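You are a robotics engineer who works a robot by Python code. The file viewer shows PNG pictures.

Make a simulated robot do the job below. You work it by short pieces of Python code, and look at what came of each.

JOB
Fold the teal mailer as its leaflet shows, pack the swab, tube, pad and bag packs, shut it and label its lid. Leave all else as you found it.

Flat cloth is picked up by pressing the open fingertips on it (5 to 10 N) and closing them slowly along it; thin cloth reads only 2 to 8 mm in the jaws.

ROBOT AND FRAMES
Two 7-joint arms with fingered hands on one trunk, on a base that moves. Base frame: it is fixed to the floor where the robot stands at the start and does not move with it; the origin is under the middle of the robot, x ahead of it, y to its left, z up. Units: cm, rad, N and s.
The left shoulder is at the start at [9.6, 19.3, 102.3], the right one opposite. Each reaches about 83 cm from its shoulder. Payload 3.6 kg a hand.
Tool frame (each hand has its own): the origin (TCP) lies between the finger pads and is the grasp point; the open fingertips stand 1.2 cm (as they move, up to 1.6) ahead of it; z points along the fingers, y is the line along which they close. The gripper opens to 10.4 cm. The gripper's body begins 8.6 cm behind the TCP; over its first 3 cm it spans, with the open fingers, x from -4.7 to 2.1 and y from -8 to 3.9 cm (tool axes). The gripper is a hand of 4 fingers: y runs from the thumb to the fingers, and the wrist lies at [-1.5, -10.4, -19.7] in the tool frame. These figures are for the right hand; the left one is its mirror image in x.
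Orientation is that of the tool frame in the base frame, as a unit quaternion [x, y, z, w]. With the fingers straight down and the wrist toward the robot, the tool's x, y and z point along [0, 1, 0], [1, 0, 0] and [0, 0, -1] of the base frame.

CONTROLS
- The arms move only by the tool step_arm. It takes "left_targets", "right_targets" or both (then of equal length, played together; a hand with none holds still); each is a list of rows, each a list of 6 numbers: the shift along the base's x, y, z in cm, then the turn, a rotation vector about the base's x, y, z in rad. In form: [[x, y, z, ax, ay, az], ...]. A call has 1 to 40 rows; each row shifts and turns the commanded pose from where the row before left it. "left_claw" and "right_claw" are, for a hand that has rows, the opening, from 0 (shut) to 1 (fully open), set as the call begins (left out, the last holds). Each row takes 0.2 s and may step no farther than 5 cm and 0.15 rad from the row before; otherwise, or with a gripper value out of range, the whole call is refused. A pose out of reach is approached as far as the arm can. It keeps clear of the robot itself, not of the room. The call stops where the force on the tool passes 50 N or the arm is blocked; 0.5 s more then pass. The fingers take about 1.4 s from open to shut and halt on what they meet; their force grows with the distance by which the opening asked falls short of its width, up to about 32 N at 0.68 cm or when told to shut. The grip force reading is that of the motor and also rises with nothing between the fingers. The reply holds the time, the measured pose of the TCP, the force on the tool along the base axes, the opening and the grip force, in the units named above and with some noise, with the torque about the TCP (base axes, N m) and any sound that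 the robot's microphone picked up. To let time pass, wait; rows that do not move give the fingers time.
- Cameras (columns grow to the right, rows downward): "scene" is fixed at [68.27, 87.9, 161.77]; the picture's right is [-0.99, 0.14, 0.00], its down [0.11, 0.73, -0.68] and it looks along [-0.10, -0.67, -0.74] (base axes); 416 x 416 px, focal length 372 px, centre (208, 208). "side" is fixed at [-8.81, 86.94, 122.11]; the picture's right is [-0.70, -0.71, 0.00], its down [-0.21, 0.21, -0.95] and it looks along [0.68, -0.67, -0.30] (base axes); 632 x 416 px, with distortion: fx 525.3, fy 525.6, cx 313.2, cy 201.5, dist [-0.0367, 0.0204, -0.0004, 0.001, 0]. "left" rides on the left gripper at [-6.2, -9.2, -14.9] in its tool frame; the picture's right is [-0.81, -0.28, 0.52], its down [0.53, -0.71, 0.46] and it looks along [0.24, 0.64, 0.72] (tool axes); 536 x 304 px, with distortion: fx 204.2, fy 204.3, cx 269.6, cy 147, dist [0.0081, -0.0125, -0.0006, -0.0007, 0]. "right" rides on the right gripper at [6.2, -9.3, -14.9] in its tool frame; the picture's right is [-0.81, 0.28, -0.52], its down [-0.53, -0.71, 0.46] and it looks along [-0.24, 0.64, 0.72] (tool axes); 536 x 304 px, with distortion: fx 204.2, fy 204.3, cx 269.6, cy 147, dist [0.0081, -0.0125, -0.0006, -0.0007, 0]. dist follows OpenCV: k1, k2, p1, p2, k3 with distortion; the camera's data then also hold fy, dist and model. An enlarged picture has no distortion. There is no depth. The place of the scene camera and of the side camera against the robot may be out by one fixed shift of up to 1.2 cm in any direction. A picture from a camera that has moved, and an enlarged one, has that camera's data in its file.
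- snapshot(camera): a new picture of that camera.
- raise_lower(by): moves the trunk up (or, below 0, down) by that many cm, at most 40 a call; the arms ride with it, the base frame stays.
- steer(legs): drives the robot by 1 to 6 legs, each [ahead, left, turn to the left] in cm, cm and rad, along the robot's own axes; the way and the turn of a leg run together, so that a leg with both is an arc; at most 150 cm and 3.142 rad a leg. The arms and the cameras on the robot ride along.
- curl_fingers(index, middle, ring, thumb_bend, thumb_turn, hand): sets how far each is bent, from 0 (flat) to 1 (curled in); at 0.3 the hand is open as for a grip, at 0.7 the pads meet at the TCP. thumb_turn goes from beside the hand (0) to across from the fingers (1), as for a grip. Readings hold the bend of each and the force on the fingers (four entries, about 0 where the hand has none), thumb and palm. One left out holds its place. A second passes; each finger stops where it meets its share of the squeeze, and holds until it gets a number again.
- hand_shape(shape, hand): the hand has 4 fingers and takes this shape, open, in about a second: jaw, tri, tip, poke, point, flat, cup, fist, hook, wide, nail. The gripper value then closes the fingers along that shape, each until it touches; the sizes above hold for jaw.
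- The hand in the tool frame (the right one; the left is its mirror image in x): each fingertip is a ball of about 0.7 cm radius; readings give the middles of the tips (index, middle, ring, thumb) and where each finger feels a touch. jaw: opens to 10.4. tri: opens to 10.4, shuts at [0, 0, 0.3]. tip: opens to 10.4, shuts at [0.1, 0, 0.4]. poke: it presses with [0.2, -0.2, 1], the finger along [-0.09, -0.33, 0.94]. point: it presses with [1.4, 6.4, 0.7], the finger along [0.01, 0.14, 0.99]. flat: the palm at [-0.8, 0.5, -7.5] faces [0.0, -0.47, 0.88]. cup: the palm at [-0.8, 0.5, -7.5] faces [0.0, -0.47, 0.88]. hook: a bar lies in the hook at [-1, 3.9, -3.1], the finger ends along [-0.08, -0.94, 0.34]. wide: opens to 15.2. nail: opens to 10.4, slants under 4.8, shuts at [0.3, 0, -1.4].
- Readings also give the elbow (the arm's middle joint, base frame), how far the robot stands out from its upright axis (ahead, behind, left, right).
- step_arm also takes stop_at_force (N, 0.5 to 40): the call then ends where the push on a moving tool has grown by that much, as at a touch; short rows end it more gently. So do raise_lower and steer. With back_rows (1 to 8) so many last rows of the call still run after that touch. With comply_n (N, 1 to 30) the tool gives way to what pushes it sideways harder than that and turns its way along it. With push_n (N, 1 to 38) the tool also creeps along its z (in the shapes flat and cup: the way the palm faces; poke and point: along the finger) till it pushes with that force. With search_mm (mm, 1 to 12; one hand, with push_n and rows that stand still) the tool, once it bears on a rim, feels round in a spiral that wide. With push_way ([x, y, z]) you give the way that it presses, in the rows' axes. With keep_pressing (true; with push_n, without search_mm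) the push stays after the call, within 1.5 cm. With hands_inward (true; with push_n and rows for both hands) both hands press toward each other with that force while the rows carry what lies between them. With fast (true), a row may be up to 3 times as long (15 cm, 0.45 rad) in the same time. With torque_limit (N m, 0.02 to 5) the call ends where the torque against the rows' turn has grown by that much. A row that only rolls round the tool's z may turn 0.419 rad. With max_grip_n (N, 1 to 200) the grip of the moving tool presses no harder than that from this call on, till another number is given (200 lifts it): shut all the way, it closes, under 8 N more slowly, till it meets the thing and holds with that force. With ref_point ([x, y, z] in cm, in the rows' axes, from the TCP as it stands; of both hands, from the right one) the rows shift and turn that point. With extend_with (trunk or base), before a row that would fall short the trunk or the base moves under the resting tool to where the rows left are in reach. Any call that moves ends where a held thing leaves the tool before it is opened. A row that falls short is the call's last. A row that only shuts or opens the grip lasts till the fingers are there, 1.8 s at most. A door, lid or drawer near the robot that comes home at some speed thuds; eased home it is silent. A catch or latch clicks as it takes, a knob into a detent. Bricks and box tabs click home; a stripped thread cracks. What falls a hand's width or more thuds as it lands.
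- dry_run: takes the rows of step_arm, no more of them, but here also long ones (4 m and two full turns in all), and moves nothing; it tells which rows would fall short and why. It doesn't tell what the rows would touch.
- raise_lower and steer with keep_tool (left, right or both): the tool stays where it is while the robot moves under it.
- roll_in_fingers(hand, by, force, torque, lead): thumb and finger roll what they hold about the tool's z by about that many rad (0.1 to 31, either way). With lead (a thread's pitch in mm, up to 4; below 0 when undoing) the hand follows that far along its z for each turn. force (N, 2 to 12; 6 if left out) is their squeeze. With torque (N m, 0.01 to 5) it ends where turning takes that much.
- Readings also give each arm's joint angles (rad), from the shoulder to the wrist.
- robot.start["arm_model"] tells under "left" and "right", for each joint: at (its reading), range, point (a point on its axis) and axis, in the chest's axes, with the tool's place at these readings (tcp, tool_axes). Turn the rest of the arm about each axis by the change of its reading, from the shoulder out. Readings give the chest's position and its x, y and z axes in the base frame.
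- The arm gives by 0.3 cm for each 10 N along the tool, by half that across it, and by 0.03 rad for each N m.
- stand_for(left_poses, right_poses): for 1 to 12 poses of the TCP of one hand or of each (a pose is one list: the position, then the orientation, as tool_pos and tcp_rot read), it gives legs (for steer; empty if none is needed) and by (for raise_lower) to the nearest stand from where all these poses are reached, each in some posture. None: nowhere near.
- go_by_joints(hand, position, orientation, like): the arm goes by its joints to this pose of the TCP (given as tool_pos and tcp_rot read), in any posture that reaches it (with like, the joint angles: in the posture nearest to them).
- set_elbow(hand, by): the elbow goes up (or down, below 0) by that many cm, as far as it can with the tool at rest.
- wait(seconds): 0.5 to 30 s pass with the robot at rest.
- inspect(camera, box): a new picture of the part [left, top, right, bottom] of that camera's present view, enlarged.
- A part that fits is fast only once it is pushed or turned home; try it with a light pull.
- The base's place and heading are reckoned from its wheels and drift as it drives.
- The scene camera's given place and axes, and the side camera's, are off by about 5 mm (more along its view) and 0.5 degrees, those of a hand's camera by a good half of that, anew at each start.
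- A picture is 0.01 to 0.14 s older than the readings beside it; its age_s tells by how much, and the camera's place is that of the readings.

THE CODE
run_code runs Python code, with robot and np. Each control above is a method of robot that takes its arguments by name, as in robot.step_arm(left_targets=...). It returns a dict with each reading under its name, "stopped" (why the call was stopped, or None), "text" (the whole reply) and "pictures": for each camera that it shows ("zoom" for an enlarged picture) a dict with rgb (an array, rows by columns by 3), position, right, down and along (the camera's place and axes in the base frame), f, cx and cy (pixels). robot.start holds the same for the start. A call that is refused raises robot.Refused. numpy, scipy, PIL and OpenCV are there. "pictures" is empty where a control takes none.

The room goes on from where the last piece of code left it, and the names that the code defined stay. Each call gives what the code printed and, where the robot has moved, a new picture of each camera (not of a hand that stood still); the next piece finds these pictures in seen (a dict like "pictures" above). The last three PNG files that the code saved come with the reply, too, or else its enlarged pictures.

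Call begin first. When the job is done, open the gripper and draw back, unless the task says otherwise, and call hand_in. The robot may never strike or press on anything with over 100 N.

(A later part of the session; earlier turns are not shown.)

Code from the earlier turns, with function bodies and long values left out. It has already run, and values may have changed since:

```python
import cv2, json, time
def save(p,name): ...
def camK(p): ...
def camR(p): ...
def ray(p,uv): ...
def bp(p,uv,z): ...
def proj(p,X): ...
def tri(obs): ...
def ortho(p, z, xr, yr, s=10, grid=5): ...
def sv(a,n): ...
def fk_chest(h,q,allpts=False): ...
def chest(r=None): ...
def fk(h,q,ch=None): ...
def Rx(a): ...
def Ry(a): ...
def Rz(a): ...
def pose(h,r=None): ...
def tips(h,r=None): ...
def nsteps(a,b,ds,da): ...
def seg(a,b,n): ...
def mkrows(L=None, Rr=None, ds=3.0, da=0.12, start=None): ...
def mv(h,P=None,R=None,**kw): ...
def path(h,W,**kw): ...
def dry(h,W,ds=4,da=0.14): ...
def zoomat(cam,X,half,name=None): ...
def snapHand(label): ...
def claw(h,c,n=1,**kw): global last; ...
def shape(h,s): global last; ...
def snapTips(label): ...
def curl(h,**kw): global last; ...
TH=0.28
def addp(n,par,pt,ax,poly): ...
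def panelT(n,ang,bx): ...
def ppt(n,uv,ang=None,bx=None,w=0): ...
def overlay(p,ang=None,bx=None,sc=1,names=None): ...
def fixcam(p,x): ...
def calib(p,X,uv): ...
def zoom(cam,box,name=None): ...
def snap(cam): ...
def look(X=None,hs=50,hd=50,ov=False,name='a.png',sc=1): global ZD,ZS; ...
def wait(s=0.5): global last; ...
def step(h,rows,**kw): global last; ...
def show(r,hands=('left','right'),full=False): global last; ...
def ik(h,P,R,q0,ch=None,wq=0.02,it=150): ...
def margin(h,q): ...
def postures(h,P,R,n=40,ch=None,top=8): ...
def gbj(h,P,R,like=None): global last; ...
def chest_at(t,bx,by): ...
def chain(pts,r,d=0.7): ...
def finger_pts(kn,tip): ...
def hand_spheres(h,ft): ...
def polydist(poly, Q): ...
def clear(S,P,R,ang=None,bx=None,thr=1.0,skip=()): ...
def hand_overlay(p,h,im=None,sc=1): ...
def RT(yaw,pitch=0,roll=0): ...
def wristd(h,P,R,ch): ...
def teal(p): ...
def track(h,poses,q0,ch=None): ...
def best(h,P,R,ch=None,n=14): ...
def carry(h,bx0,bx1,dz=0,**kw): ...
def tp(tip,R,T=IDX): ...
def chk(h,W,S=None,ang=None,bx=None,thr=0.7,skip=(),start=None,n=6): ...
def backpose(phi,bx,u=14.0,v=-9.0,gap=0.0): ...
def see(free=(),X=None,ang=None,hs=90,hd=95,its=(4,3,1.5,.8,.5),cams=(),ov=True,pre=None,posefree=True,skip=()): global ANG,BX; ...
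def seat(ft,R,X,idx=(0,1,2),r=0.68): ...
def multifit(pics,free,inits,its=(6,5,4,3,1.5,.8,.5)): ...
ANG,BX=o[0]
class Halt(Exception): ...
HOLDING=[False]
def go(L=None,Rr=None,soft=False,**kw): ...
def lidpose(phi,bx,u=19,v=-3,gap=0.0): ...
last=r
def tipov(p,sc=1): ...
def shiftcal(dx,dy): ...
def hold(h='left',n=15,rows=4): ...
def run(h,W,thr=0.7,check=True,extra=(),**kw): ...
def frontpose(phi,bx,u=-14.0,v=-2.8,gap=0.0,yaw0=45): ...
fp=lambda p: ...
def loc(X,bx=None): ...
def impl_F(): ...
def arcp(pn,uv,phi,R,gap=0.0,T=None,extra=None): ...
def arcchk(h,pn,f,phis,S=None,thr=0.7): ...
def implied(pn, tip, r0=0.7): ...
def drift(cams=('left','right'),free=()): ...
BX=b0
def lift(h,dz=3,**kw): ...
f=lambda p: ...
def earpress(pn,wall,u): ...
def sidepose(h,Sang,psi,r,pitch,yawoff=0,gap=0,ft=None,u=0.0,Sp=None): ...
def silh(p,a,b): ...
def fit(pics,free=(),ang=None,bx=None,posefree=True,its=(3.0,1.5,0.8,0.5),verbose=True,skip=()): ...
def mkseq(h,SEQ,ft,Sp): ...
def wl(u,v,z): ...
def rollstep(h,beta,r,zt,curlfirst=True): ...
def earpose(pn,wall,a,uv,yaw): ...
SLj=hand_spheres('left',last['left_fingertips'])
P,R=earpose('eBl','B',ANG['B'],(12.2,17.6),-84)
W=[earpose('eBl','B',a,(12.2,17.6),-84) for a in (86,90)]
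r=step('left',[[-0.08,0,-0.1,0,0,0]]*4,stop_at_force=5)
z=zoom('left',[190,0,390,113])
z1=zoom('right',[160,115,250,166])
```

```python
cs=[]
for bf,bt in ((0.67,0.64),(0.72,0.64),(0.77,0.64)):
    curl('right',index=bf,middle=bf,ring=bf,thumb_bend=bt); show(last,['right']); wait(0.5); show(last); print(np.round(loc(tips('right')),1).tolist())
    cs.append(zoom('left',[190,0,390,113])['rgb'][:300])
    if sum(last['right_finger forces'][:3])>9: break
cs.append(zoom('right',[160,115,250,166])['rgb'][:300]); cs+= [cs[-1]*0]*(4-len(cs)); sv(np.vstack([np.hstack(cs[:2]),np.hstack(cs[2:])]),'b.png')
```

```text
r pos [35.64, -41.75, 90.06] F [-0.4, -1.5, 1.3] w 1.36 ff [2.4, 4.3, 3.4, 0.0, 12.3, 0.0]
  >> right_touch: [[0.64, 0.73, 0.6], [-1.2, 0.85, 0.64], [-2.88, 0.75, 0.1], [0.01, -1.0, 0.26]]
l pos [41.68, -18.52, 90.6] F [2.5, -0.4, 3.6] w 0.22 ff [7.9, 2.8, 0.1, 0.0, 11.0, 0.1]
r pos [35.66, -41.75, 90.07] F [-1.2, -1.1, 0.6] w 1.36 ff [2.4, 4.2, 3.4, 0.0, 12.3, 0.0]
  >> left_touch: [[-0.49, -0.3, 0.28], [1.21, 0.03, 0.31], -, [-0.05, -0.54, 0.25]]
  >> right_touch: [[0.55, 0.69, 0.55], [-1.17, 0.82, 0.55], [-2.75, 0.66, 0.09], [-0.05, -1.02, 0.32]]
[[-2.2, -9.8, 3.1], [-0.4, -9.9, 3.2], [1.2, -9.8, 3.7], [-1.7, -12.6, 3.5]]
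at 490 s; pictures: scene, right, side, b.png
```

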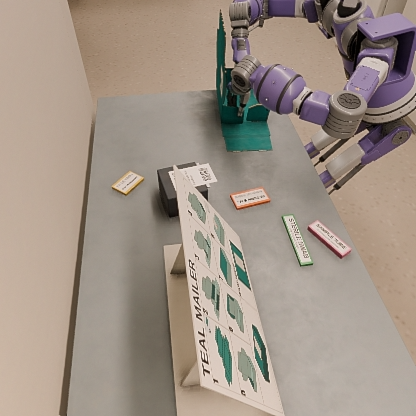

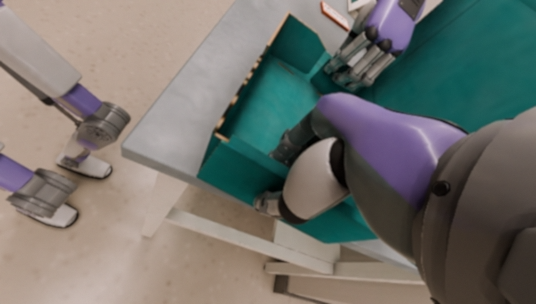

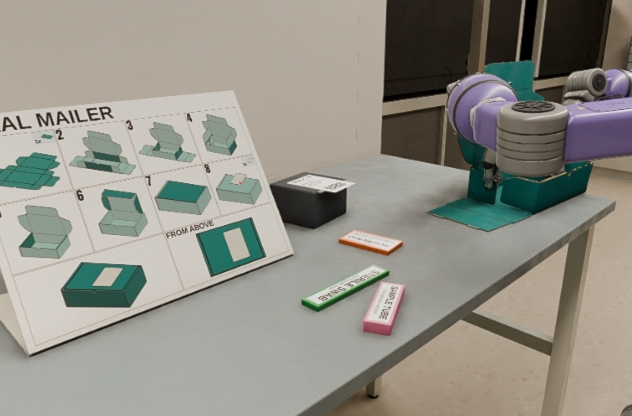

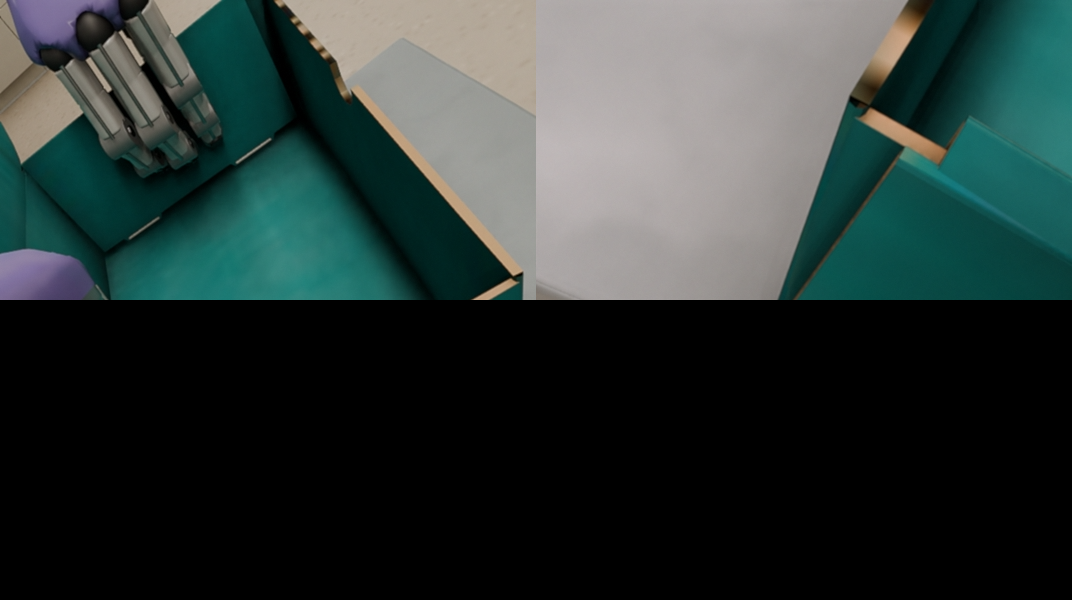

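```python
claw('left',0.4,2); lift('left',5)
ANG.update(Pr=85,Ir=88); see(('F','B'),its=(2,1.5,.8,.5),ov=False); show(last)
P,R=earpose('eFl','F',ANG['F'],(-12.2,17.4),-98)
run('left',[(P+[0,0,5],R),(P,R)],thr=0.4,ds=1.5,quiet=True,stop_at_force=5)
claw('left',0,1,max_grip_n=16); wait(0.5); show(last)
HOLDING[0]=True
r=step('left',[[0.09,0,-0.1,0,0,0]]*8,stop_at_force=7); show(r); HOLDING[0]=False
see(('F','B'),its=(3,1.5,.8,.5)); sv(np.hstack([zoom('left',[190,0,450,147])['rgb'][:300],zoom('right',[160,115,250,166])['rgb'][:300]]),'b.png')
```

```text
fit bx [ 40.12 -31.03 -11.16] {'F': 85.1, 'B': 83.9} n [192, 184] med 0.05
l pos [41.55, -18.51, 95.59] F [0.1, -0.1, 0.4] w 4.19 ff [0.1, 0.0, 0.0, 0.0, 0.1, 0.0]
r pos [35.53, -41.68, 90.07] F [-0.1, 0.0, -0.2] w 1.46 ff [3.6, 0.1, 0.0, 0.0, 3.6, 0.1]
  >> right_touch: [[0.63, 0.39, 0.36], -, -, [-0.36, -1.33, 0.18]]
 seg 0 {}
 seg 1 {}
l pos [39.9, -17.46, 91.48] F [0.7, -1.5, -0.4] w 0.02 ff [11.5, 2.6, 0.1, 0.1, 12.4, 0.0]
r pos [35.55, -41.8, 90.16] F [-0.7, 1.0, -0.5] w 1.36 ff [4.1, 0.0, 0.1, 0.0, 2.4, 0.0]
  >> left_touch: [[-0.91, 0.29, 0.42], [0.86, -0.6, 0.27], -, [-0.02, -0.54, 0.24]]
  >> right_touch: [[0.62, 0.39, 0.39], -, -, [-0.42, -1.26, 0.24]]
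STOPPED: stopped in row 7 (left hand): the force on the tool changed by as much as was asked; the commanded pose now lies on the row's line, as far along as the tool got
l pos [40.28, -17.5, 91.09] F [0.7, -1.3, 1.2] w 0.06 ff [10.7, 4.7, 0.1, 0.1, 14.2, 0.0]
r pos [35.53, -41.82, 90.16] F [0.8, 1.0, 0.3] w 1.46 ff [0.4, 0.9, 0.0, 0.1, 0.5, 0.0]
  >> left_touch: [[-0.81, 0.15, 0.38], [0.73, -0.46, 0.21], -, [-0.04, -0.51, 0.2]]
  >> right_touch: [-, [-1.0, 0.62, 0.54], -, [0.14, -0.74, 0.36]]
fit bx [ 40.05 -30.57 -11.26] {'F': 85.5, 'B': 83.7} n [177, 196] med 0.08
at 502 s; pictures: scene, left, side, a.png, b.png
```

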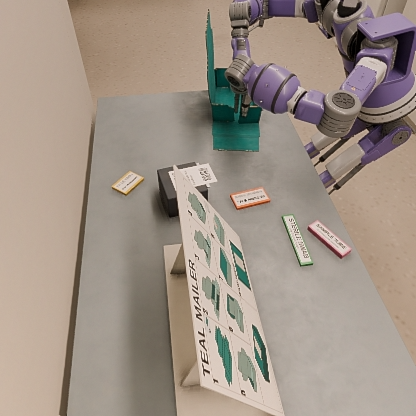

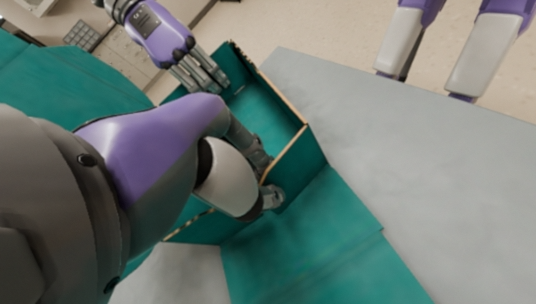

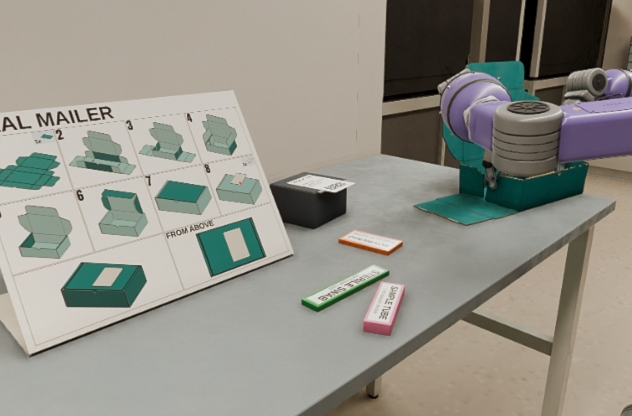

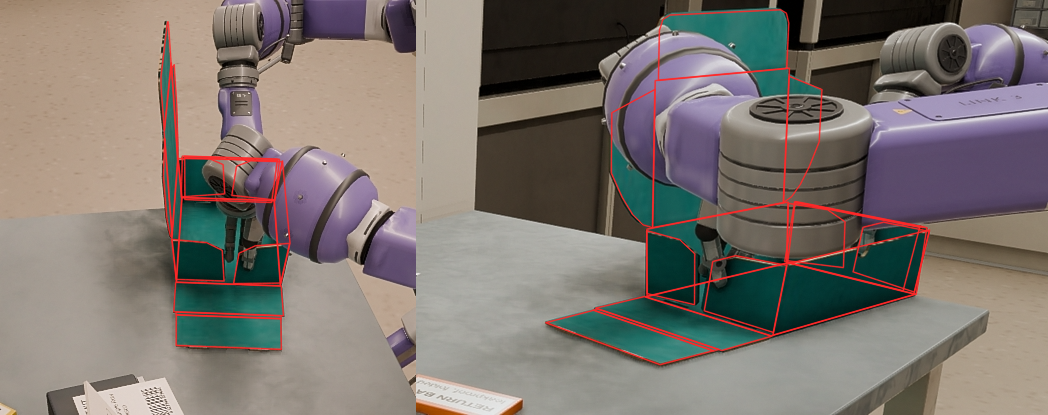

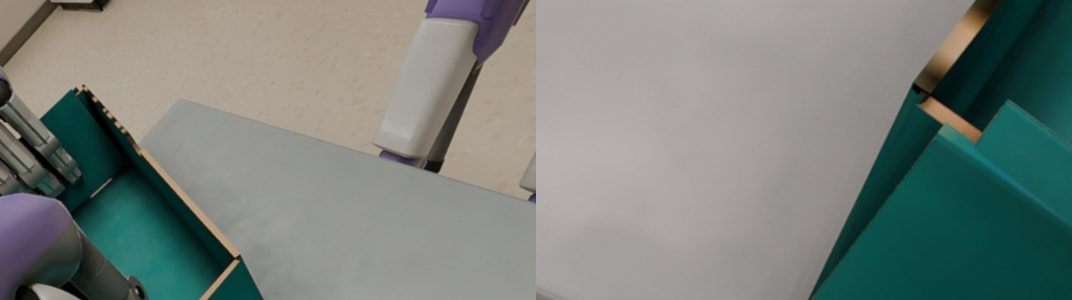

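```python
curl('right',index=0.62,middle=0.62,ring=0.62,thumb_bend=0.6); ft=np.array(last['right_fingertips']); print(ft.tolist()); show(last,['right'])
R=RT(BX[2]+90,-2); P=wl(-0.8,-11.9,2.3)-R@[0,0,0.35]
mv('right',P,R,ds=0.4,da=0.03,stop_at_force=10); print(np.round(loc(tips('right')),1).tolist())
r=claw('right',0.0,1,max_grip_n=20); show(r); wait(0.5); show(last,['right']); print(np.round(loc(tips('right')),1).tolist())
sv(np.hstack([zoom('left',[170,20,320,105])['rgb'][:300],zoom('right',[160,115,250,166])['rgb'][:300]]),'b.png'); zoomat('scene',ppt('floor',(4,-11))+[0,0,4],22,'c.png');
```

```text
[[0.74, 1.59, 0.33], [-1.06, 1.7, 0.4], [-2.7, 1.83, -0.01], [0.12, -2.43, 0.3]]
r pos [35.54, -41.77, 90.16] F [-0.1, 1.6, 0.4] w 2.57 ff [1.6, 0.1, 0.0, 0.0, 0.1, 0.0]
  >> right_touch: [[0.69, 1.13, 0.4], -, -, -]
r pos [37.13, -41.96, 88.97] F [-0.4, 1.1, 1.0] w 2.69 ff [0.1, 1.2, 0.1, 0.0, 0.0, 0.0]
  >> right_touch: [-, [-1.08, 1.06, 0.58], -, -]
[[-1.2, -10.1, 2.1], [0.5, -10.2, 2.2], [2.1, -9.9, 2.6], [-0.8, -14.2, 2.4]]
l pos [40.29, -17.48, 91.1] F [-0.4, -1.5, 0.0] w 0.0 ff [8.7, 5.8, 0.0, 0.0, 13.7, 0.0]
r pos [37.12, -41.98, 88.96] F [-0.7, 0.3, 0.0] w 0.99 ff [9.1, 4.1, 1.3, 0.0, 14.3, 0.0]
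  >> left_touch: [[-0.86, 0.15, 0.37], [0.85, -0.47, 0.18], -, [0.12, -0.5, 0.18]]
  >> right_touch: [[0.47, 0.61, 0.29], [-1.19, 0.56, 0.34], [-2.78, 0.63, -0.01], [-0.05, -0.32, 0.05]]
r pos [37.14, -41.97, 88.96] F [0.6, 0.5, 0.1] w 1.0 ff [10.1, 4.4, 1.4, 0.0, 15.9, 0.0]
  >> right_touch: [[0.61, 0.56, 0.41], [-1.21, 0.56, 0.29], [-2.71, 0.63, 0.1], [0.11, -0.28, 0.16]]
[[-1.3, -10.8, 2.3], [0.5, -10.7, 2.3], [2.1, -10.6, 2.6], [-0.8, -12.5, 2.5]]
at 506 s; pictures: scene, right, side, b.png, c.png
```

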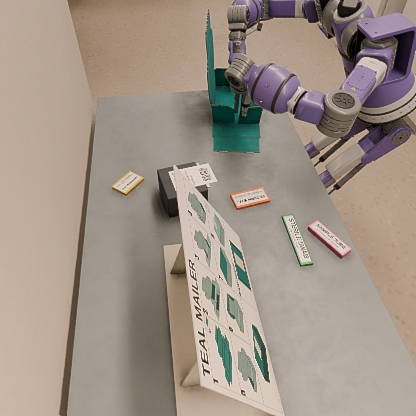

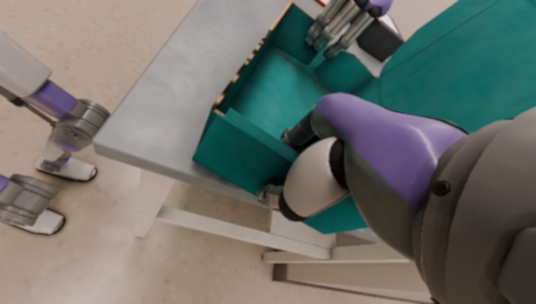

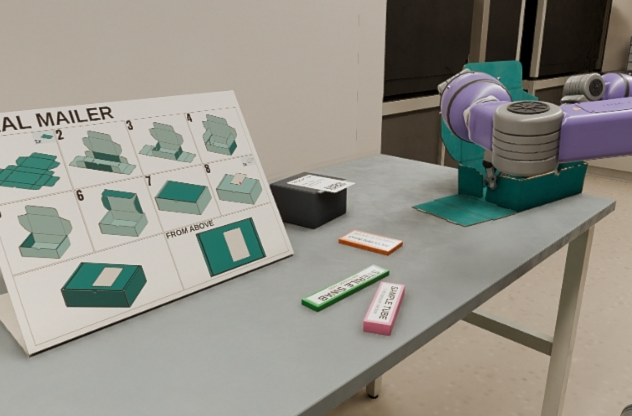

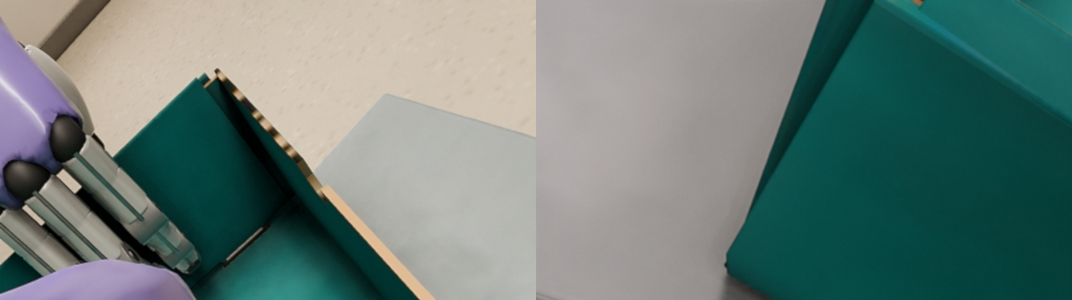

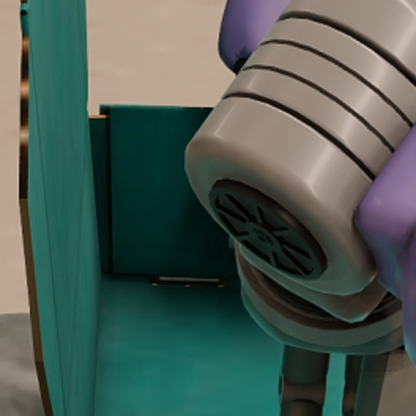

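```python
print([l for l in r['text'].split('\n') if not l.startswith(('left_','right_'))]); print(r.keys())
a=zoomat('scene',ppt('floor',(4.2,-11.5))+[0,0,0.5],10); b=zoom('left',[220,72,256,104])
r=claw('right',0.3,2); show(r); wait(0.5)
c=zoomat('scene',ppt('floor',(4.2,-11.5))+[0,0,0.5],10); d=zoom('left',[220,72,256,104])
br=lambda p:cv2.convertScaleAbs(p['rgb'][:304,:416],alpha=2)
sv(np.vstack([np.hstack([cv2.convertScaleAbs(a['rgb'][56:360],alpha=2),cv2.convertScaleAbs(b['rgb'][:304],alpha=2)]),np.hstack([cv2.convertScaleAbs(c['rgb'][56:360],alpha=2),cv2.convertScaleAbs(d['rgb'][:304],alpha=2)])]),'b.png')
```

```text
['time_s: 505.8', "right joints allow a turn about the tool's z of: [0.0, -5.934]", 'trunk travel left (down, up): [-34.0, 19.6]', 'robot x, y, heading: [-5.94, -31.8, 0.004]', 'stands out: [56.4, 27.6, 49.7, 50.6]', 'chest position: [0.61, -31.75, 111.83]', 'chest axes: [[0.8466, -0.0003, -0.5323], [0.0004, 1.0, 0.0], [0.5323, -0.0002, 0.8466]]']
dict_keys(['stopped', 'text', 'time_s', 'left_tool_pos', 'left_tcp_rot', 'left_wrist_force', 'left_mean force', 'left_torque', 'left_width', 'left_gripper_force', 'left_shape', 'left_bend', 'left_finger forces', 'left_fingertips', 'left_touch', 'left_joint angles', 'left_elbow', 'right_tool_pos', 'right_tcp_rot', 'right_wrist_force', 'right_mean force', 'right_torque', 'right_width', 'right_gripper_force', 'right_shape', 'right_bend', 'right_finger forces', 'right_fingertips', 'right_touch', 'right_joint angles', 'right_elbow', "right joints allow a turn about the tool's z of", 'trunk travel left (down, up)', 'robot x, y, heading', 'stands out', 'chest position', 'chest axes', 'pictures'])
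l pos [40.27, -17.48, 91.09] F [-0.2, -0.8, 1.6] w 0.01 ff [8.9, 4.8, 0.0, 0.0, 13.1, 0.0]
r pos [37.14, -41.96, 88.97] F [0.0, 0.9, 1.0] w 3.24 ff [0.4, 0.7, 0.0, 0.0, 0.0, 0.0]
  >> left_touch: [[-0.72, 0.15, 0.36], [1.0, -0.55, 0.12], -, [0.15, -0.43, 0.2]]
  >> right_touch: [[0.61, 1.73, 0.58], [-1.09, 1.64, 0.59], -, -]
at 509 s; pictures: scene, right, side, b.png
```

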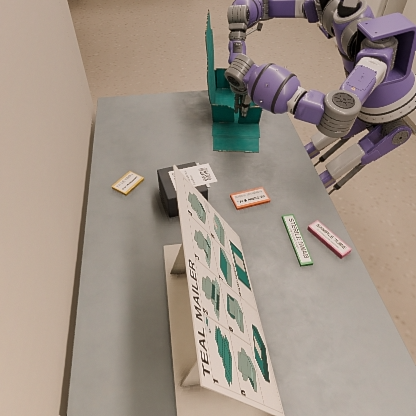

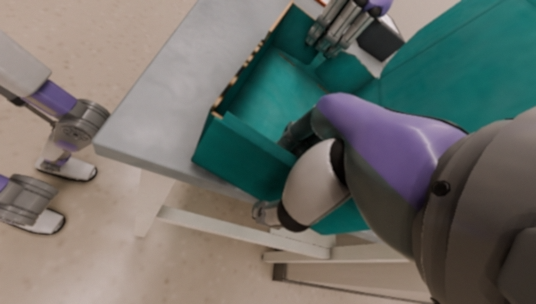

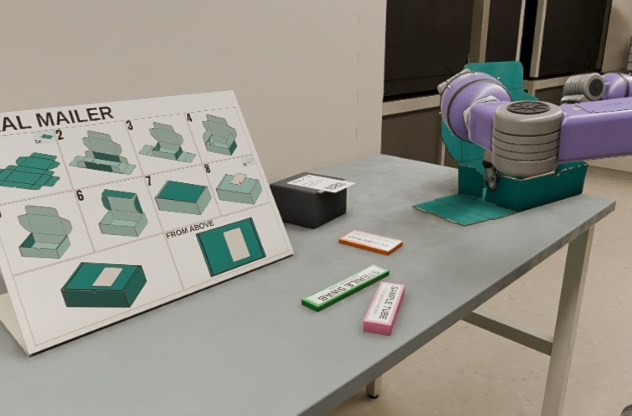

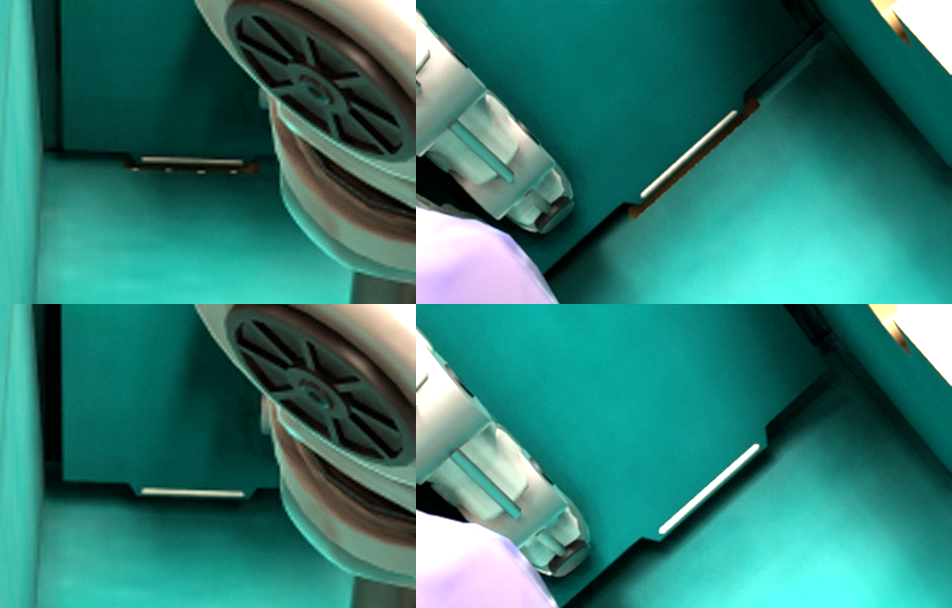

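```python
def corner(): return zoom('right',[190,80,262,121])['rgb'][:300]
def sounds(r): 
    o=[l for l in r['text'].split('\n') if not l.startswith(('left','right','time_s','trunk','robot x','stands','chest'))]
    if o: print('   ##',o)
_show=show
def show(r,hands=('left','right'),full=False): _show(r,hands,full); sounds(r)
cs=[corner()]; HOLDING[0]=True
for i in range(2):
    r=step('left',[[0.07,0,-0.08,0,0,0]]*4+[[0]*6]*2); show(r)
    if r['left_wrist_force'][2]>4: break
HOLDING[0]=False; cs.append(corner())
r=claw('right',0.0,1,max_grip_n=200); show(r); r=wait(0.5); show(r,['right']); cs.append(corner())
cs.append(cv2.convertScaleAbs(zoom('left',[220,72,256,104])['rgb'][:300],alpha=2))
sv(np.vstack([np.hstack(cs[:2]),np.hstack(cs[2:])]),'b.png')
```

```text
l pos [40.33, -17.51, 90.74] F [-0.1, -1.6, 1.3] w 0.01 ff [9.2, 5.0, 0.0, 0.0, 13.6, 0.0]
r pos [37.13, -41.96, 88.97] F [0.0, 1.0, -1.0] w 3.27 ff [0.6, 0.5, 0.0, 0.0, 0.0, 0.1]
  >> left_touch: [[-0.62, 0.0, 0.29], [1.1, -0.56, 0.15], -, [0.21, -0.63, 0.34]]
  >> right_touch: [[0.7, 1.6, 0.51], [-1.06, 1.58, 0.53], -, -]
l pos [40.56, -17.47, 90.58] F [-0.4, -2.5, 3.4] w 0.01 ff [12.1, 4.7, 0.0, 0.0, 14.9, 0.0]
r pos [37.12, -41.98, 88.97] F [1.1, 0.8, 1.1] w 3.26 ff [0.5, 0.5, 0.0, 0.1, 0.0, 0.1]
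  >> left_touch: [[-0.78, -0.01, 0.33], [1.03, -0.52, 0.18], -, [0.06, -0.65, 0.29]]
  >> right_touch: [[0.54, 1.63, 0.53], [-1.08, 1.73, 0.66], -, -]
l pos [40.58, -17.44, 90.57] F [0.3, -0.7, 3.4] w 0.03 ff [8.0, 6.7, 0.0, 0.0, 14.4, 0.0]
r pos [36.99, -42.01, 89.01] F [-1.8, -0.9, -0.1] w 2.11 ff [6.5, 4.3, 1.9, 0.0, 13.5, 0.0]
  >> left_touch: [[-0.81, -0.14, 0.29], [1.04, -0.48, 0.22], -, [0.11, -0.59, 0.36]]
  >> right_touch: [[0.59, 1.39, 0.32], [-1.17, 1.44, 0.32], [-2.66, 1.39, 0.0], [0.17, 0.49, -0.1]]
r pos [37.03, -41.97, 88.96] F [0.3, 1.1, 0.6] w 1.71 ff [11.8, 8.0, 3.1, 0.1, 22.3, 0.1]
  >> right_touch: [[0.5, 1.29, 0.13], [-1.09, 1.34, 0.24], [-2.73, 1.32, -0.04], [0.16, 0.4, -0.16]]
at 514 s; pictures: scene, right, left, side, b.png
```

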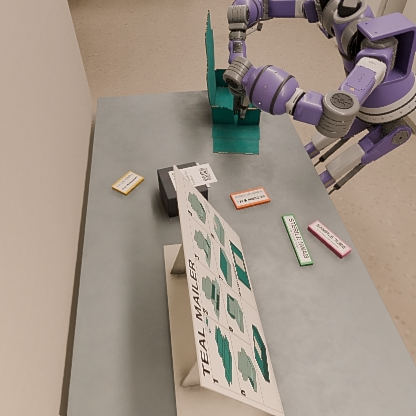

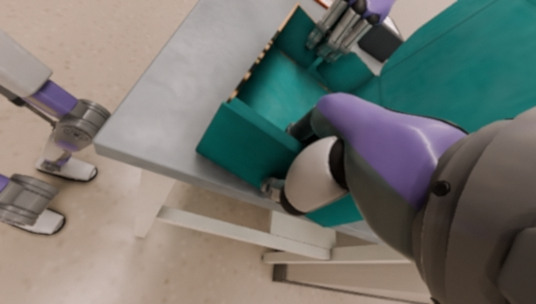

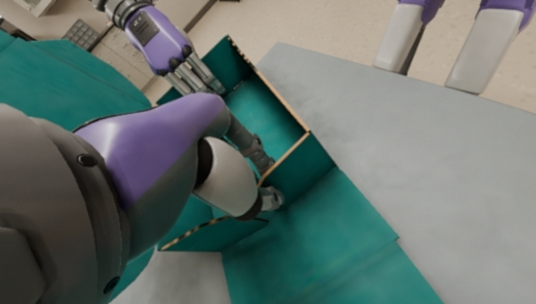

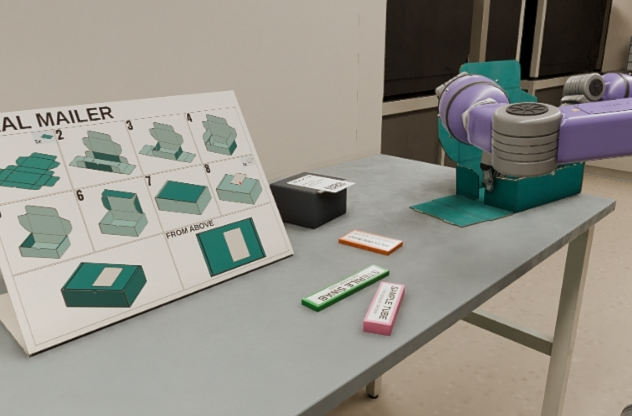

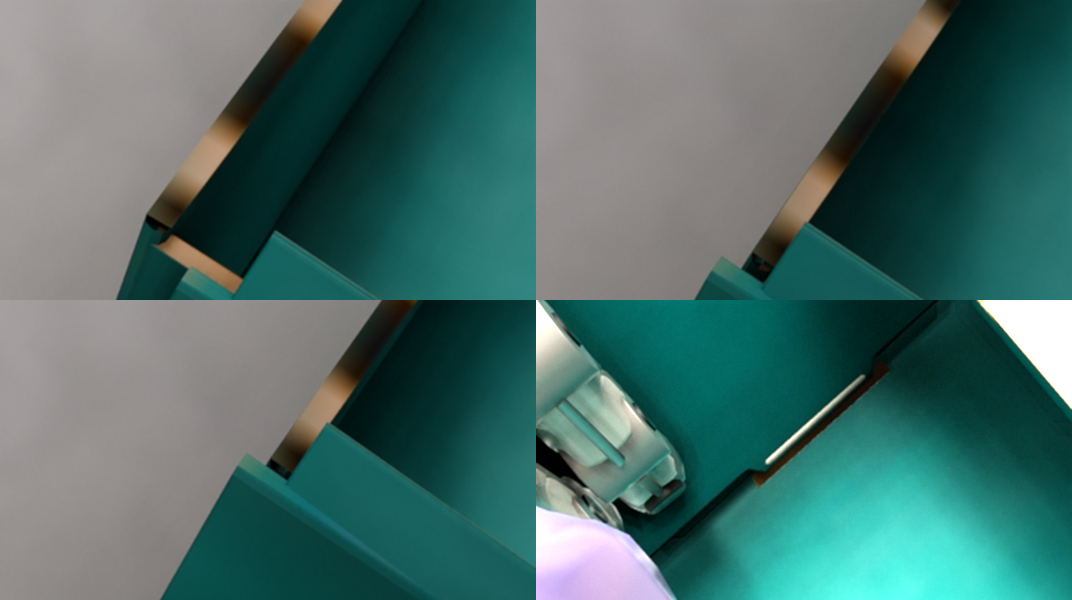

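```python
HOLDING[0]=True; cs=[]
for i in range(3):
    r=step('right',[[0,0,-0.1,0,0,0]]*3+[[0]*6]*2); show(r); 
    cs.append(cv2.convertScaleAbs(zoom('left',[220,72,256,104])['rgb'][:300],alpha=2))
    if r['right_wrist_force'][2]>16: break
HOLDING[0]=False
z=zoomat('scene',ppt('floor',(4.2,-11))+[0,0,3.5],16); cs=cs[:3]+[cs[0]*0]*(3-len(cs))+[cv2.resize(cv2.convertScaleAbs(z['rgb'],alpha=2),(536,300))]
sv(np.vstack([np.hstack(cs[:2]),np.hstack(cs[2:])]),'b.png')
```

```text
l pos [40.64, -17.43, 90.46] F [-0.1, -1.1, 3.7] w 0.0 ff [8.1, 7.0, 0.1, 0.0, 14.9, 0.0]
r pos [36.94, -42.04, 88.72] F [-0.6, 2.2, 0.4] w 1.53 ff [12.1, 9.2, 3.3, 0.0, 23.0, 0.0]
  >> left_touch: [[-0.67, -0.11, 0.26], [1.12, -0.43, 0.21], -, [0.04, -0.6, 0.3]]
  >> right_touch: [[0.64, 1.27, 0.18], [-1.09, 1.26, 0.39], [-2.76, 1.29, 0.0], [0.06, 0.4, 0.01]]
l pos [40.63, -17.46, 90.47] F [0.9, -1.0, 2.4] w 0.0 ff [8.1, 7.1, 0.0, 0.1, 14.8, 0.0]
r pos [37.0, -42.14, 88.63] F [-2.6, -0.1, 6.2] w 1.53 ff [11.8, 9.5, 3.5, 0.1, 25.6, 0.1]
  >> left_touch: [[-0.64, -0.05, 0.26], [1.14, -0.44, 0.22], -, [0.25, -0.6, 0.33]]
  >> right_touch: [[0.65, 1.26, 0.2], [-1.09, 1.3, 0.33], [-2.73, 1.24, 0.02], [0.1, 0.3, 0.06]]
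l pos [40.62, -17.47, 90.47] F [1.6, -0.5, 3.2] w 0.0 ff [8.2, 7.4, 0.0, 0.1, 15.6, 0.1]
r pos [36.99, -42.1, 88.58] F [-1.6, -0.9, 12.7] w 1.54 ff [11.9, 9.1, 3.5, 0.0, 26.5, 0.0]
  >> left_touch: [[-0.69, -0.19, 0.34], [1.13, -0.51, 0.21], -, [0.01, -0.62, 0.29]]
  >> right_touch: [[0.65, 1.17, 0.17], [-1.09, 1.16, 0.29], [-2.69, 1.24, -0.06], [0.06, 0.28, 0.0]]
at 518 s; pictures: scene, right, side, b.png
```

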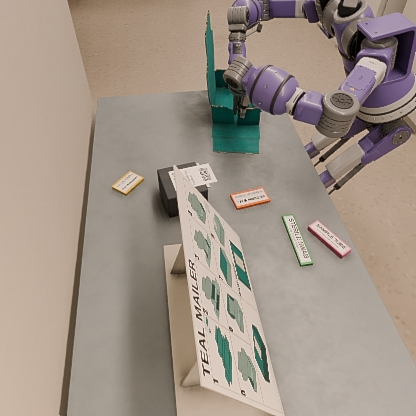

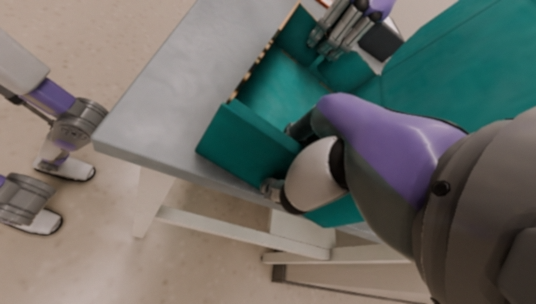

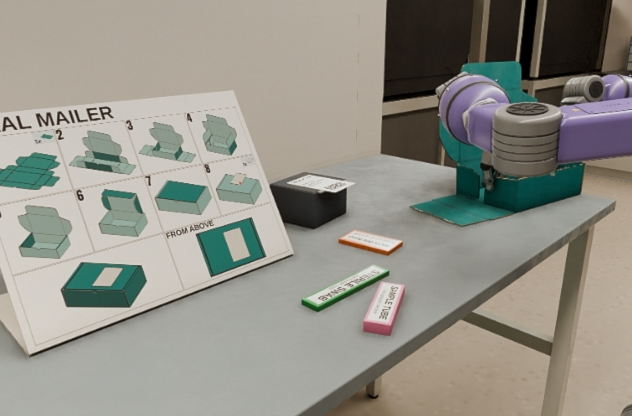

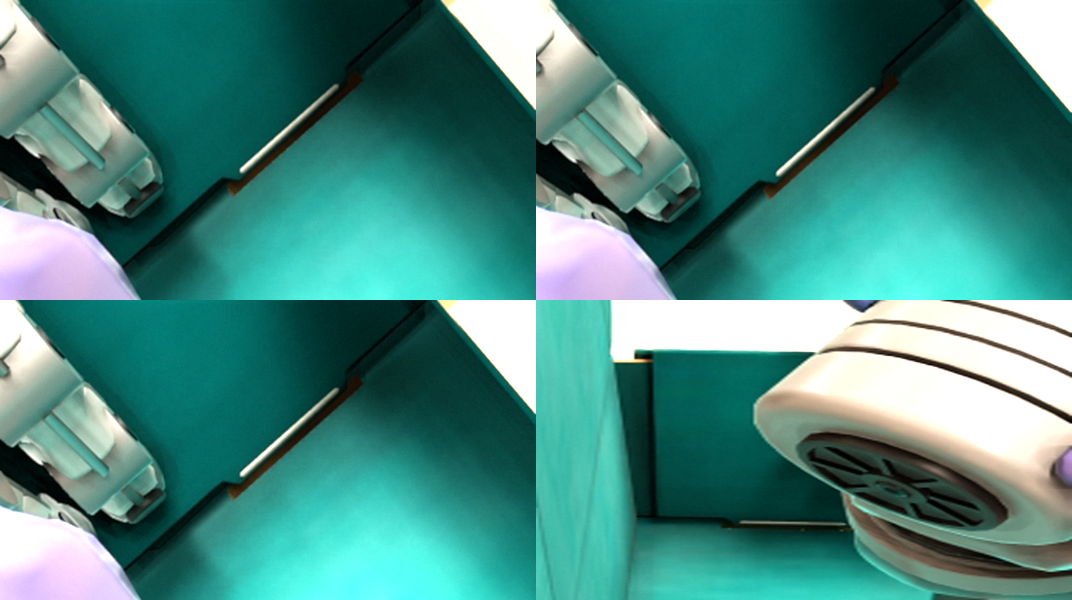

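```python
r=step('right',[[0,0,0.2,0,0,0]]*3); show(r,['right'])
r=claw('right',0.35,3); show(r); r=wait(0.5); show(r)
a=cv2.convertScaleAbs(zoom('left',[220,72,256,104])['rgb'][:300],alpha=2); sv(np.hstack([a,corner()]),'b.png')
```

```text
r pos [36.97, -42.1, 88.65] F [0.6, 1.5, 0.6] w 1.54 ff [11.5, 8.7, 3.9, 0.0, 23.2, 0.1]
  >> right_touch: [[0.66, 1.2, 0.23], [-1.12, 1.22, 0.29], [-2.68, 1.21, 0.0], [-0.04, 0.33, -0.06]]
l pos [40.65, -17.45, 90.47] F [0.9, -0.7, 2.3] w 0.0 ff [8.6, 7.0, 0.0, 0.0, 15.2, 0.0]
r pos [36.97, -42.09, 88.64] F [0.7, 0.5, -0.9] w 3.86 ff [0.0, 1.2, 0.0, 0.0, 0.1, 0.0]
  >> left_touch: [[-0.73, -0.15, 0.34], [1.19, -0.49, 0.22], -, [0.1, -0.56, 0.32]]
  >> right_touch: [-, [-1.08, 2.03, 0.44], -, -]
l pos [40.65, -17.46, 90.47] F [1.2, -1.3, 2.3] w 0.0 ff [8.7, 6.7, 0.0, 0.1, 15.3, 0.0]
r pos [36.85, -41.99, 88.61] F [-0.2, 1.6, -0.4] w 3.64 ff [0.2, 1.2, 0.0, 0.0, 0.0, 0.0]
  >> left_touch: [[-0.71, -0.16, 0.24], [1.11, -0.53, 0.24], -, [0.07, -0.65, 0.3]]
  >> right_touch: [-, [-1.18, 1.89, 0.54], -, -]
at 521 s; pictures: scene, right, side, b.png
```

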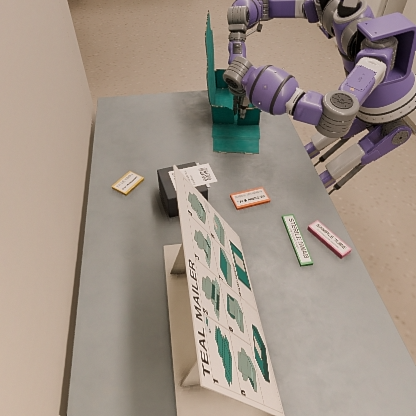

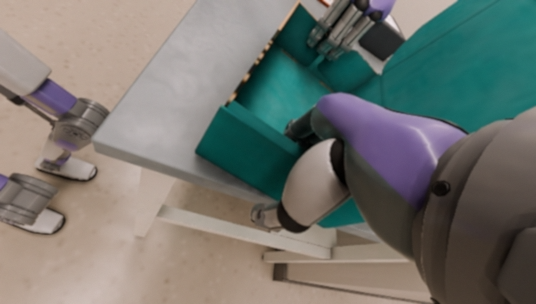

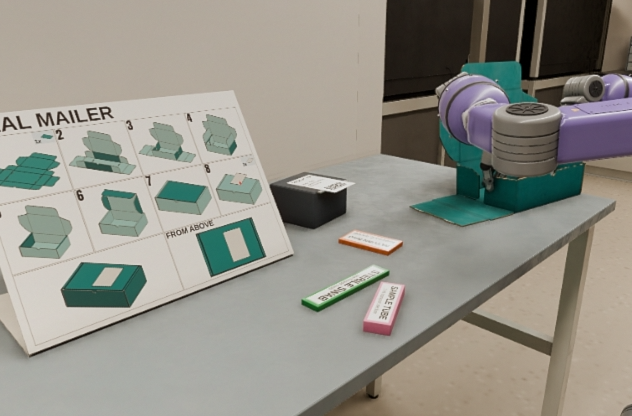

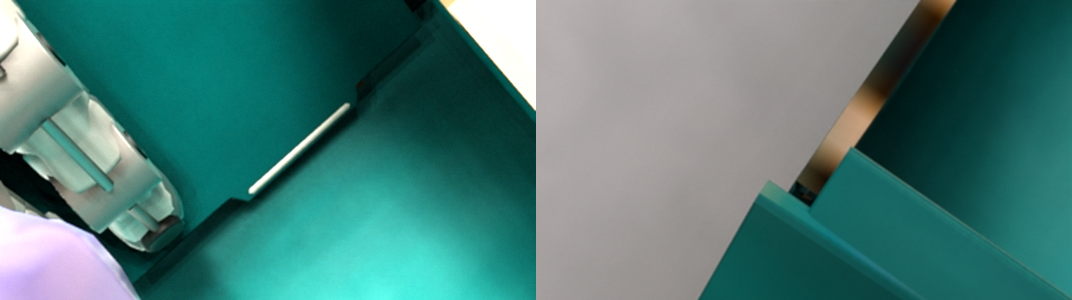

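```python
r=claw('right',0.0,1); wait(0.6); show(last,['right'])
r=claw('left',0.4,2); lift('left',8); P,R=pose('left'); mv('left',P+[-2,8,3],R,quiet=True)
ANG.update(Pr=90,Ir=90); see(('F','B'),its=(2,1.5,.8,.5),ov=False)
HOLDING[0]=True; tg=[40.5,-25.5,-4]; carry('right',BX,tg,dz=0.1,ds=0.6,da=0.02); HOLDING[0]=False; BX=tg
shape('left','point'); curl('left',index=0.08); wait(1); print(last['left_fingertips']); show(last,full=True)
see(('F','B'),cams=('left',)); sv(np.hstack([corner(),zoom('left',[170,0,400,130])['rgb'][:300]]),'b.png')
```

```text
r pos [36.84, -42.03, 88.61] F [-1.1, -1.3, 0.6] w 1.55 ff [12.8, 6.6, 3.9, 0.0, 24.1, 0.0]
  >> right_touch: [[0.62, 1.48, 0.3], [-1.11, 1.5, 0.29], [-2.8, 1.54, -0.06], [0.15, 0.58, -0.01]]
fit bx [ 40.87 -29.3  -14.95] {'F': 89.9, 'B': 83.2} n [181, 180] med 0.05
r pos [39.11, -38.84, 88.82] F [0.0, -0.1, -1.2] w 1.33 ff [15.2, 6.2, 1.8, 0.1, 23.1, 0.0]
  >> right_touch: [[0.62, 1.57, 0.28], [-0.98, 1.34, 0.32], [-2.62, 1.04, -0.25], [0.08, 0.52, 0.16]]
[[-0.97, 8.82, -1.47], [1.03, -0.7, -5.67], [2.55, -1.01, -6.16], [-1.76, 3.15, -2.44]]
l pos [38.56, -9.44, 101.59] F [0.3, -0.2, 0.0] w 4.33 ff [0.2, 0.0, 0.0, 0.0, 0.0, 0.0]
   tips [[34.7, -17.4, 103.0], [39.7, -9.1, 107.3], [41.3, -9.3, 107.8], [35.8, -11.8, 104.0]] bend [0.07, 1.0, 1.0, 1.0, 0.87] J [2.08, 1.06, -1.16, 1.69, 2.21, -1.7, -1.13] elb [19.85, 13.33, 110.89]
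r pos [39.13, -38.83, 88.83] F [0.0, -0.6, 0.3] w 1.33 ff [16.7, 7.0, 1.8, 0.0, 25.6, 0.0]
   tips [[38.6, -36.9, 88.5], [40.2, -37.2, 88.5], [42.0, -37.4, 88.9], [39.0, -38.7, 88.7]] bend [0.62, 0.63, 0.65, 0.72, 1.0] J [1.7, 0.79, -1.07, 1.96, -1.5, 1.3, 2.64] elb [24.24, -71.73, 102.05]
  >> right_touch: [[0.72, 1.47, 0.3], [-1.02, 1.26, 0.28], [-2.74, 1.0, -0.1], [0.14, 0.45, 0.11]]
fit bx [ 43.06 -26.19  -4.6 ] {'F': 85.7, 'B': 87.2} n [236, 104, 43] med 0.11
at 535 s; pictures: scene, right, left, side, a.png, b.png
```

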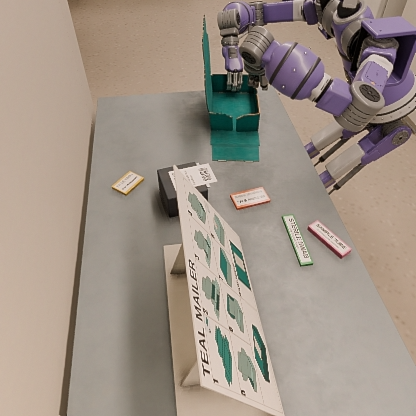

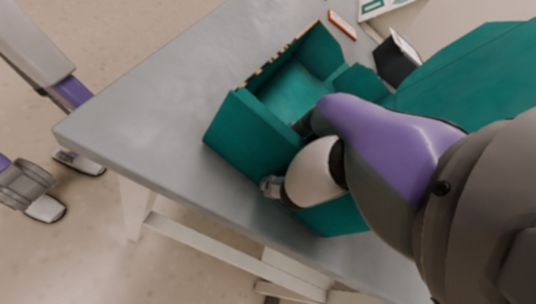

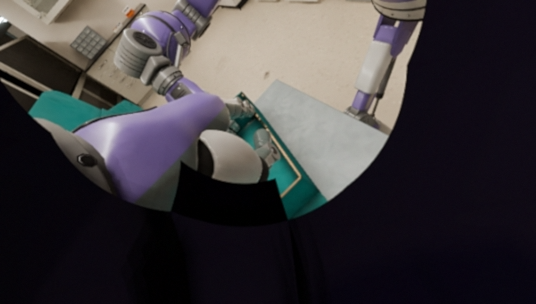

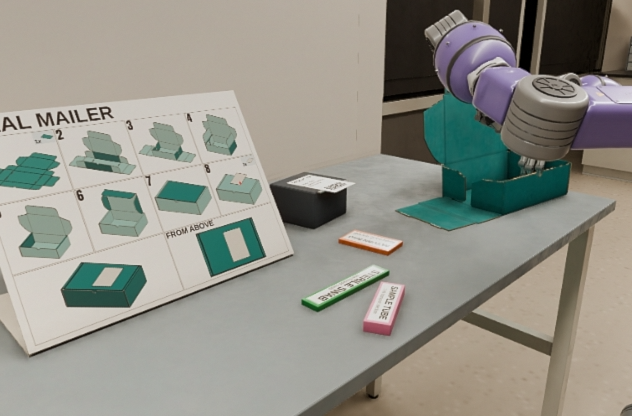

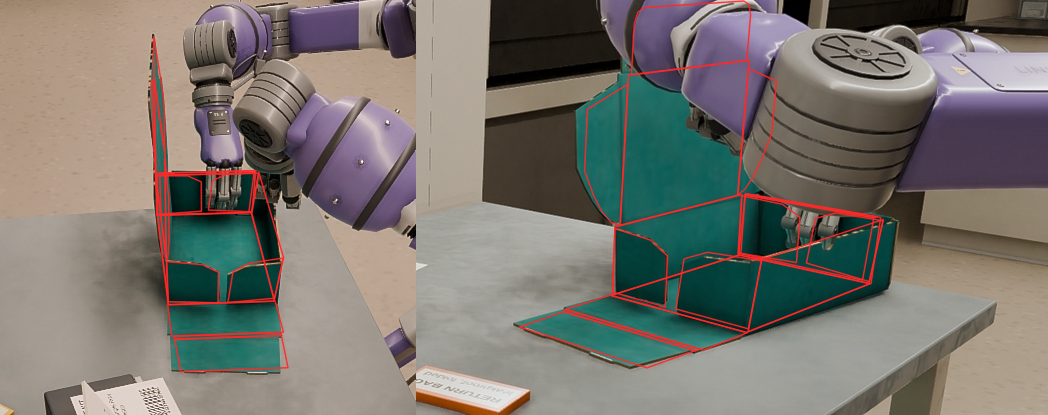

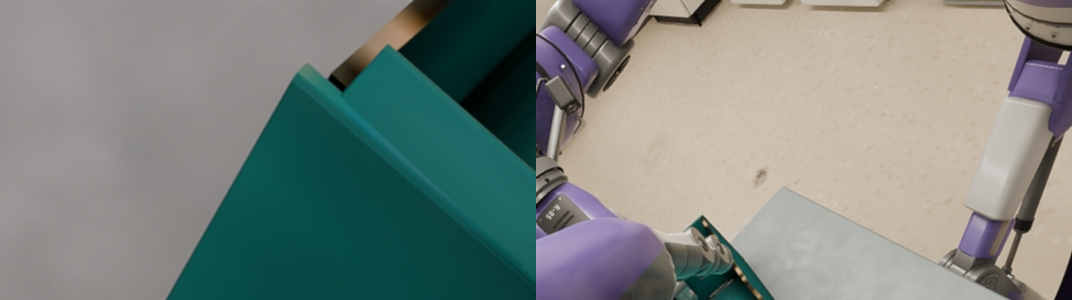

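```python
ANG.update(F=90,B=84); BX=[42,-26,-11]; see(('F','B'),its=(3,2,1.5,.8,.5),hs=75,hd=80); print(np.round(loc(tips('right')),1).tolist())
ftl=np.array(last['left_fingertips']); SLp=hand_spheres('left',ftl); SRn=hand_spheres('right',last['right_fingertips'])
def hh(PL,RL,PR,RR,SL_,SR_):
    out=[]
    for k,a in SL_.items():
        A=a[:,:3]@RL.T+PL
        for m,b in SR_.items():
            Bq=b[:,:3]@RR.T+PR; d=(np.linalg.norm(A[:,None]-Bq[None],axis=2)-a[:,3,None]-b[None,:,3]).min(); out.append((round(float(d),1),k,m))
    return sorted(out)[:2]
for u in (-5.5,-6.3,5.8):
  for yaw in (-90,-70,-50):
    for pitch in (10,22):
        R=RT(BX[2]+yaw,pitch); P=wl(u,-11.95,7.45+0.68)-R@ftl[0]
        print(u,yaw,pitch,hh(P,R,*pose('right'),SLp,SRn),[c for c in clear(SLp,P,R,ANG,BX,0.5) if c[1] not in('Pr','Ir','Sr','eFr','eBr')])
```

```text
fit bx [ 41.76 -25.75  -9.87] {'F': 93.2, 'B': 83.2} n [204, 181] med 0.07
[[-1.2, -11.5, 2.1], [0.4, -11.5, 2.1], [2.2, -11.4, 2.5], [-0.5, -13.2, 2.3]]
-5.5 -90 10 [(1.9, 'index', 'palm'), (2.1, 'index', 'index')] []
-5.5 -90 22 [(2.0, 'index', 'palm'), (2.2, 'index', 'index')] [('thumb', 'F', 0.5)]
-5.5 -70 10 [(2.2, 'index', 'palm'), (2.5, 'index', 'index')] [('thumb', 'F', 0.2)]
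-5.5 -70 22 [(2.4, 'index', 'palm'), (2.5, 'index', 'index')] [('middle', 'F', -0.3), ('thumb', 'F', -0.3), ('thenar', 'F', 0.4)]
-5.5 -50 10 [(2.5, 'index', 'palm'), (2.6, 'index', 'index')] [('ring', 'F', 0.5)]
-5.5 -50 22 [(2.6, 'index', 'index'), (2.6, 'index', 'palm')] [('middle', 'F', -0.0), ('ring', 'F', -0.8)]
-6.3 -90 10 [(2.7, 'index', 'palm'), (2.9, 'index', 'index')] [('thumb', 'F', 0.1)]
-6.3 -90 22 [(2.8, 'index', 'palm'), (2.9, 'index', 'index')] [('thumb', 'F', -0.3), ('thenar', 'F', 0.1)]
-6.3 -70 10 [(3.0, 'index', 'palm'), (3.3, 'index', 'index')] []
-6.3 -70 22 [(3.2, 'index', 'palm'), (3.3, 'index', 'index')] [('middle', 'F', -0.8), ('ring', 'F', 0.2), ('thumb', 'F', 0.5)]
-6.3 -50 10 [(3.3, 'index', 'palm'), (3.4, 'index', 'index')] []
-6.3 -50 22 [(3.3, 'index', 'palm'), (3.4, 'index', 'index')] [('ring', 'F', -0.1)]
5.8 -90 10 [(1.2, 'index', 'palm'), (1.8, 'index', 'ring')] [('middle', 'lid', 0.2), ('ring', 'lid', -0.7), ('palm', 'lid', -2.0), ('wrist', 'lid', -3.3), ('wrist', 'T', -3.3), ('wrist', 'Dl', -2.9)]
5.8 -90 22 [(1.3, 'index', 'palm'), (1.8, 'index', 'ring')] [('middle', 'B', 0.0), ('middle', 'lid', 0.1), ('ring', 'B', -0.3), ('ring', 'lid', -0.5), ('palm', 'lid', -1.8), ('wrist', 'lid', -3.1), ('wrist', 'T', 0.3), ('wrist', 'Dl', -3.8)]
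5.8 -70 10 [(0.6, 'index', 'palm'), (1.1, 'index', 'ring')] []
5.8 -70 22 [(0.6, 'index', 'palm'), (0.9, 'thumb', 'ring')] []
5.8 -50 10 [(-0.2, 'index', 'palm'), (0.1, 'thumb', 'ring')] []
5.8 -50 22 [(-0.4, 'index', 'palm'), (-0.4, 'thumb', 'ring')] []
at 535 s; pictures: a.png
```

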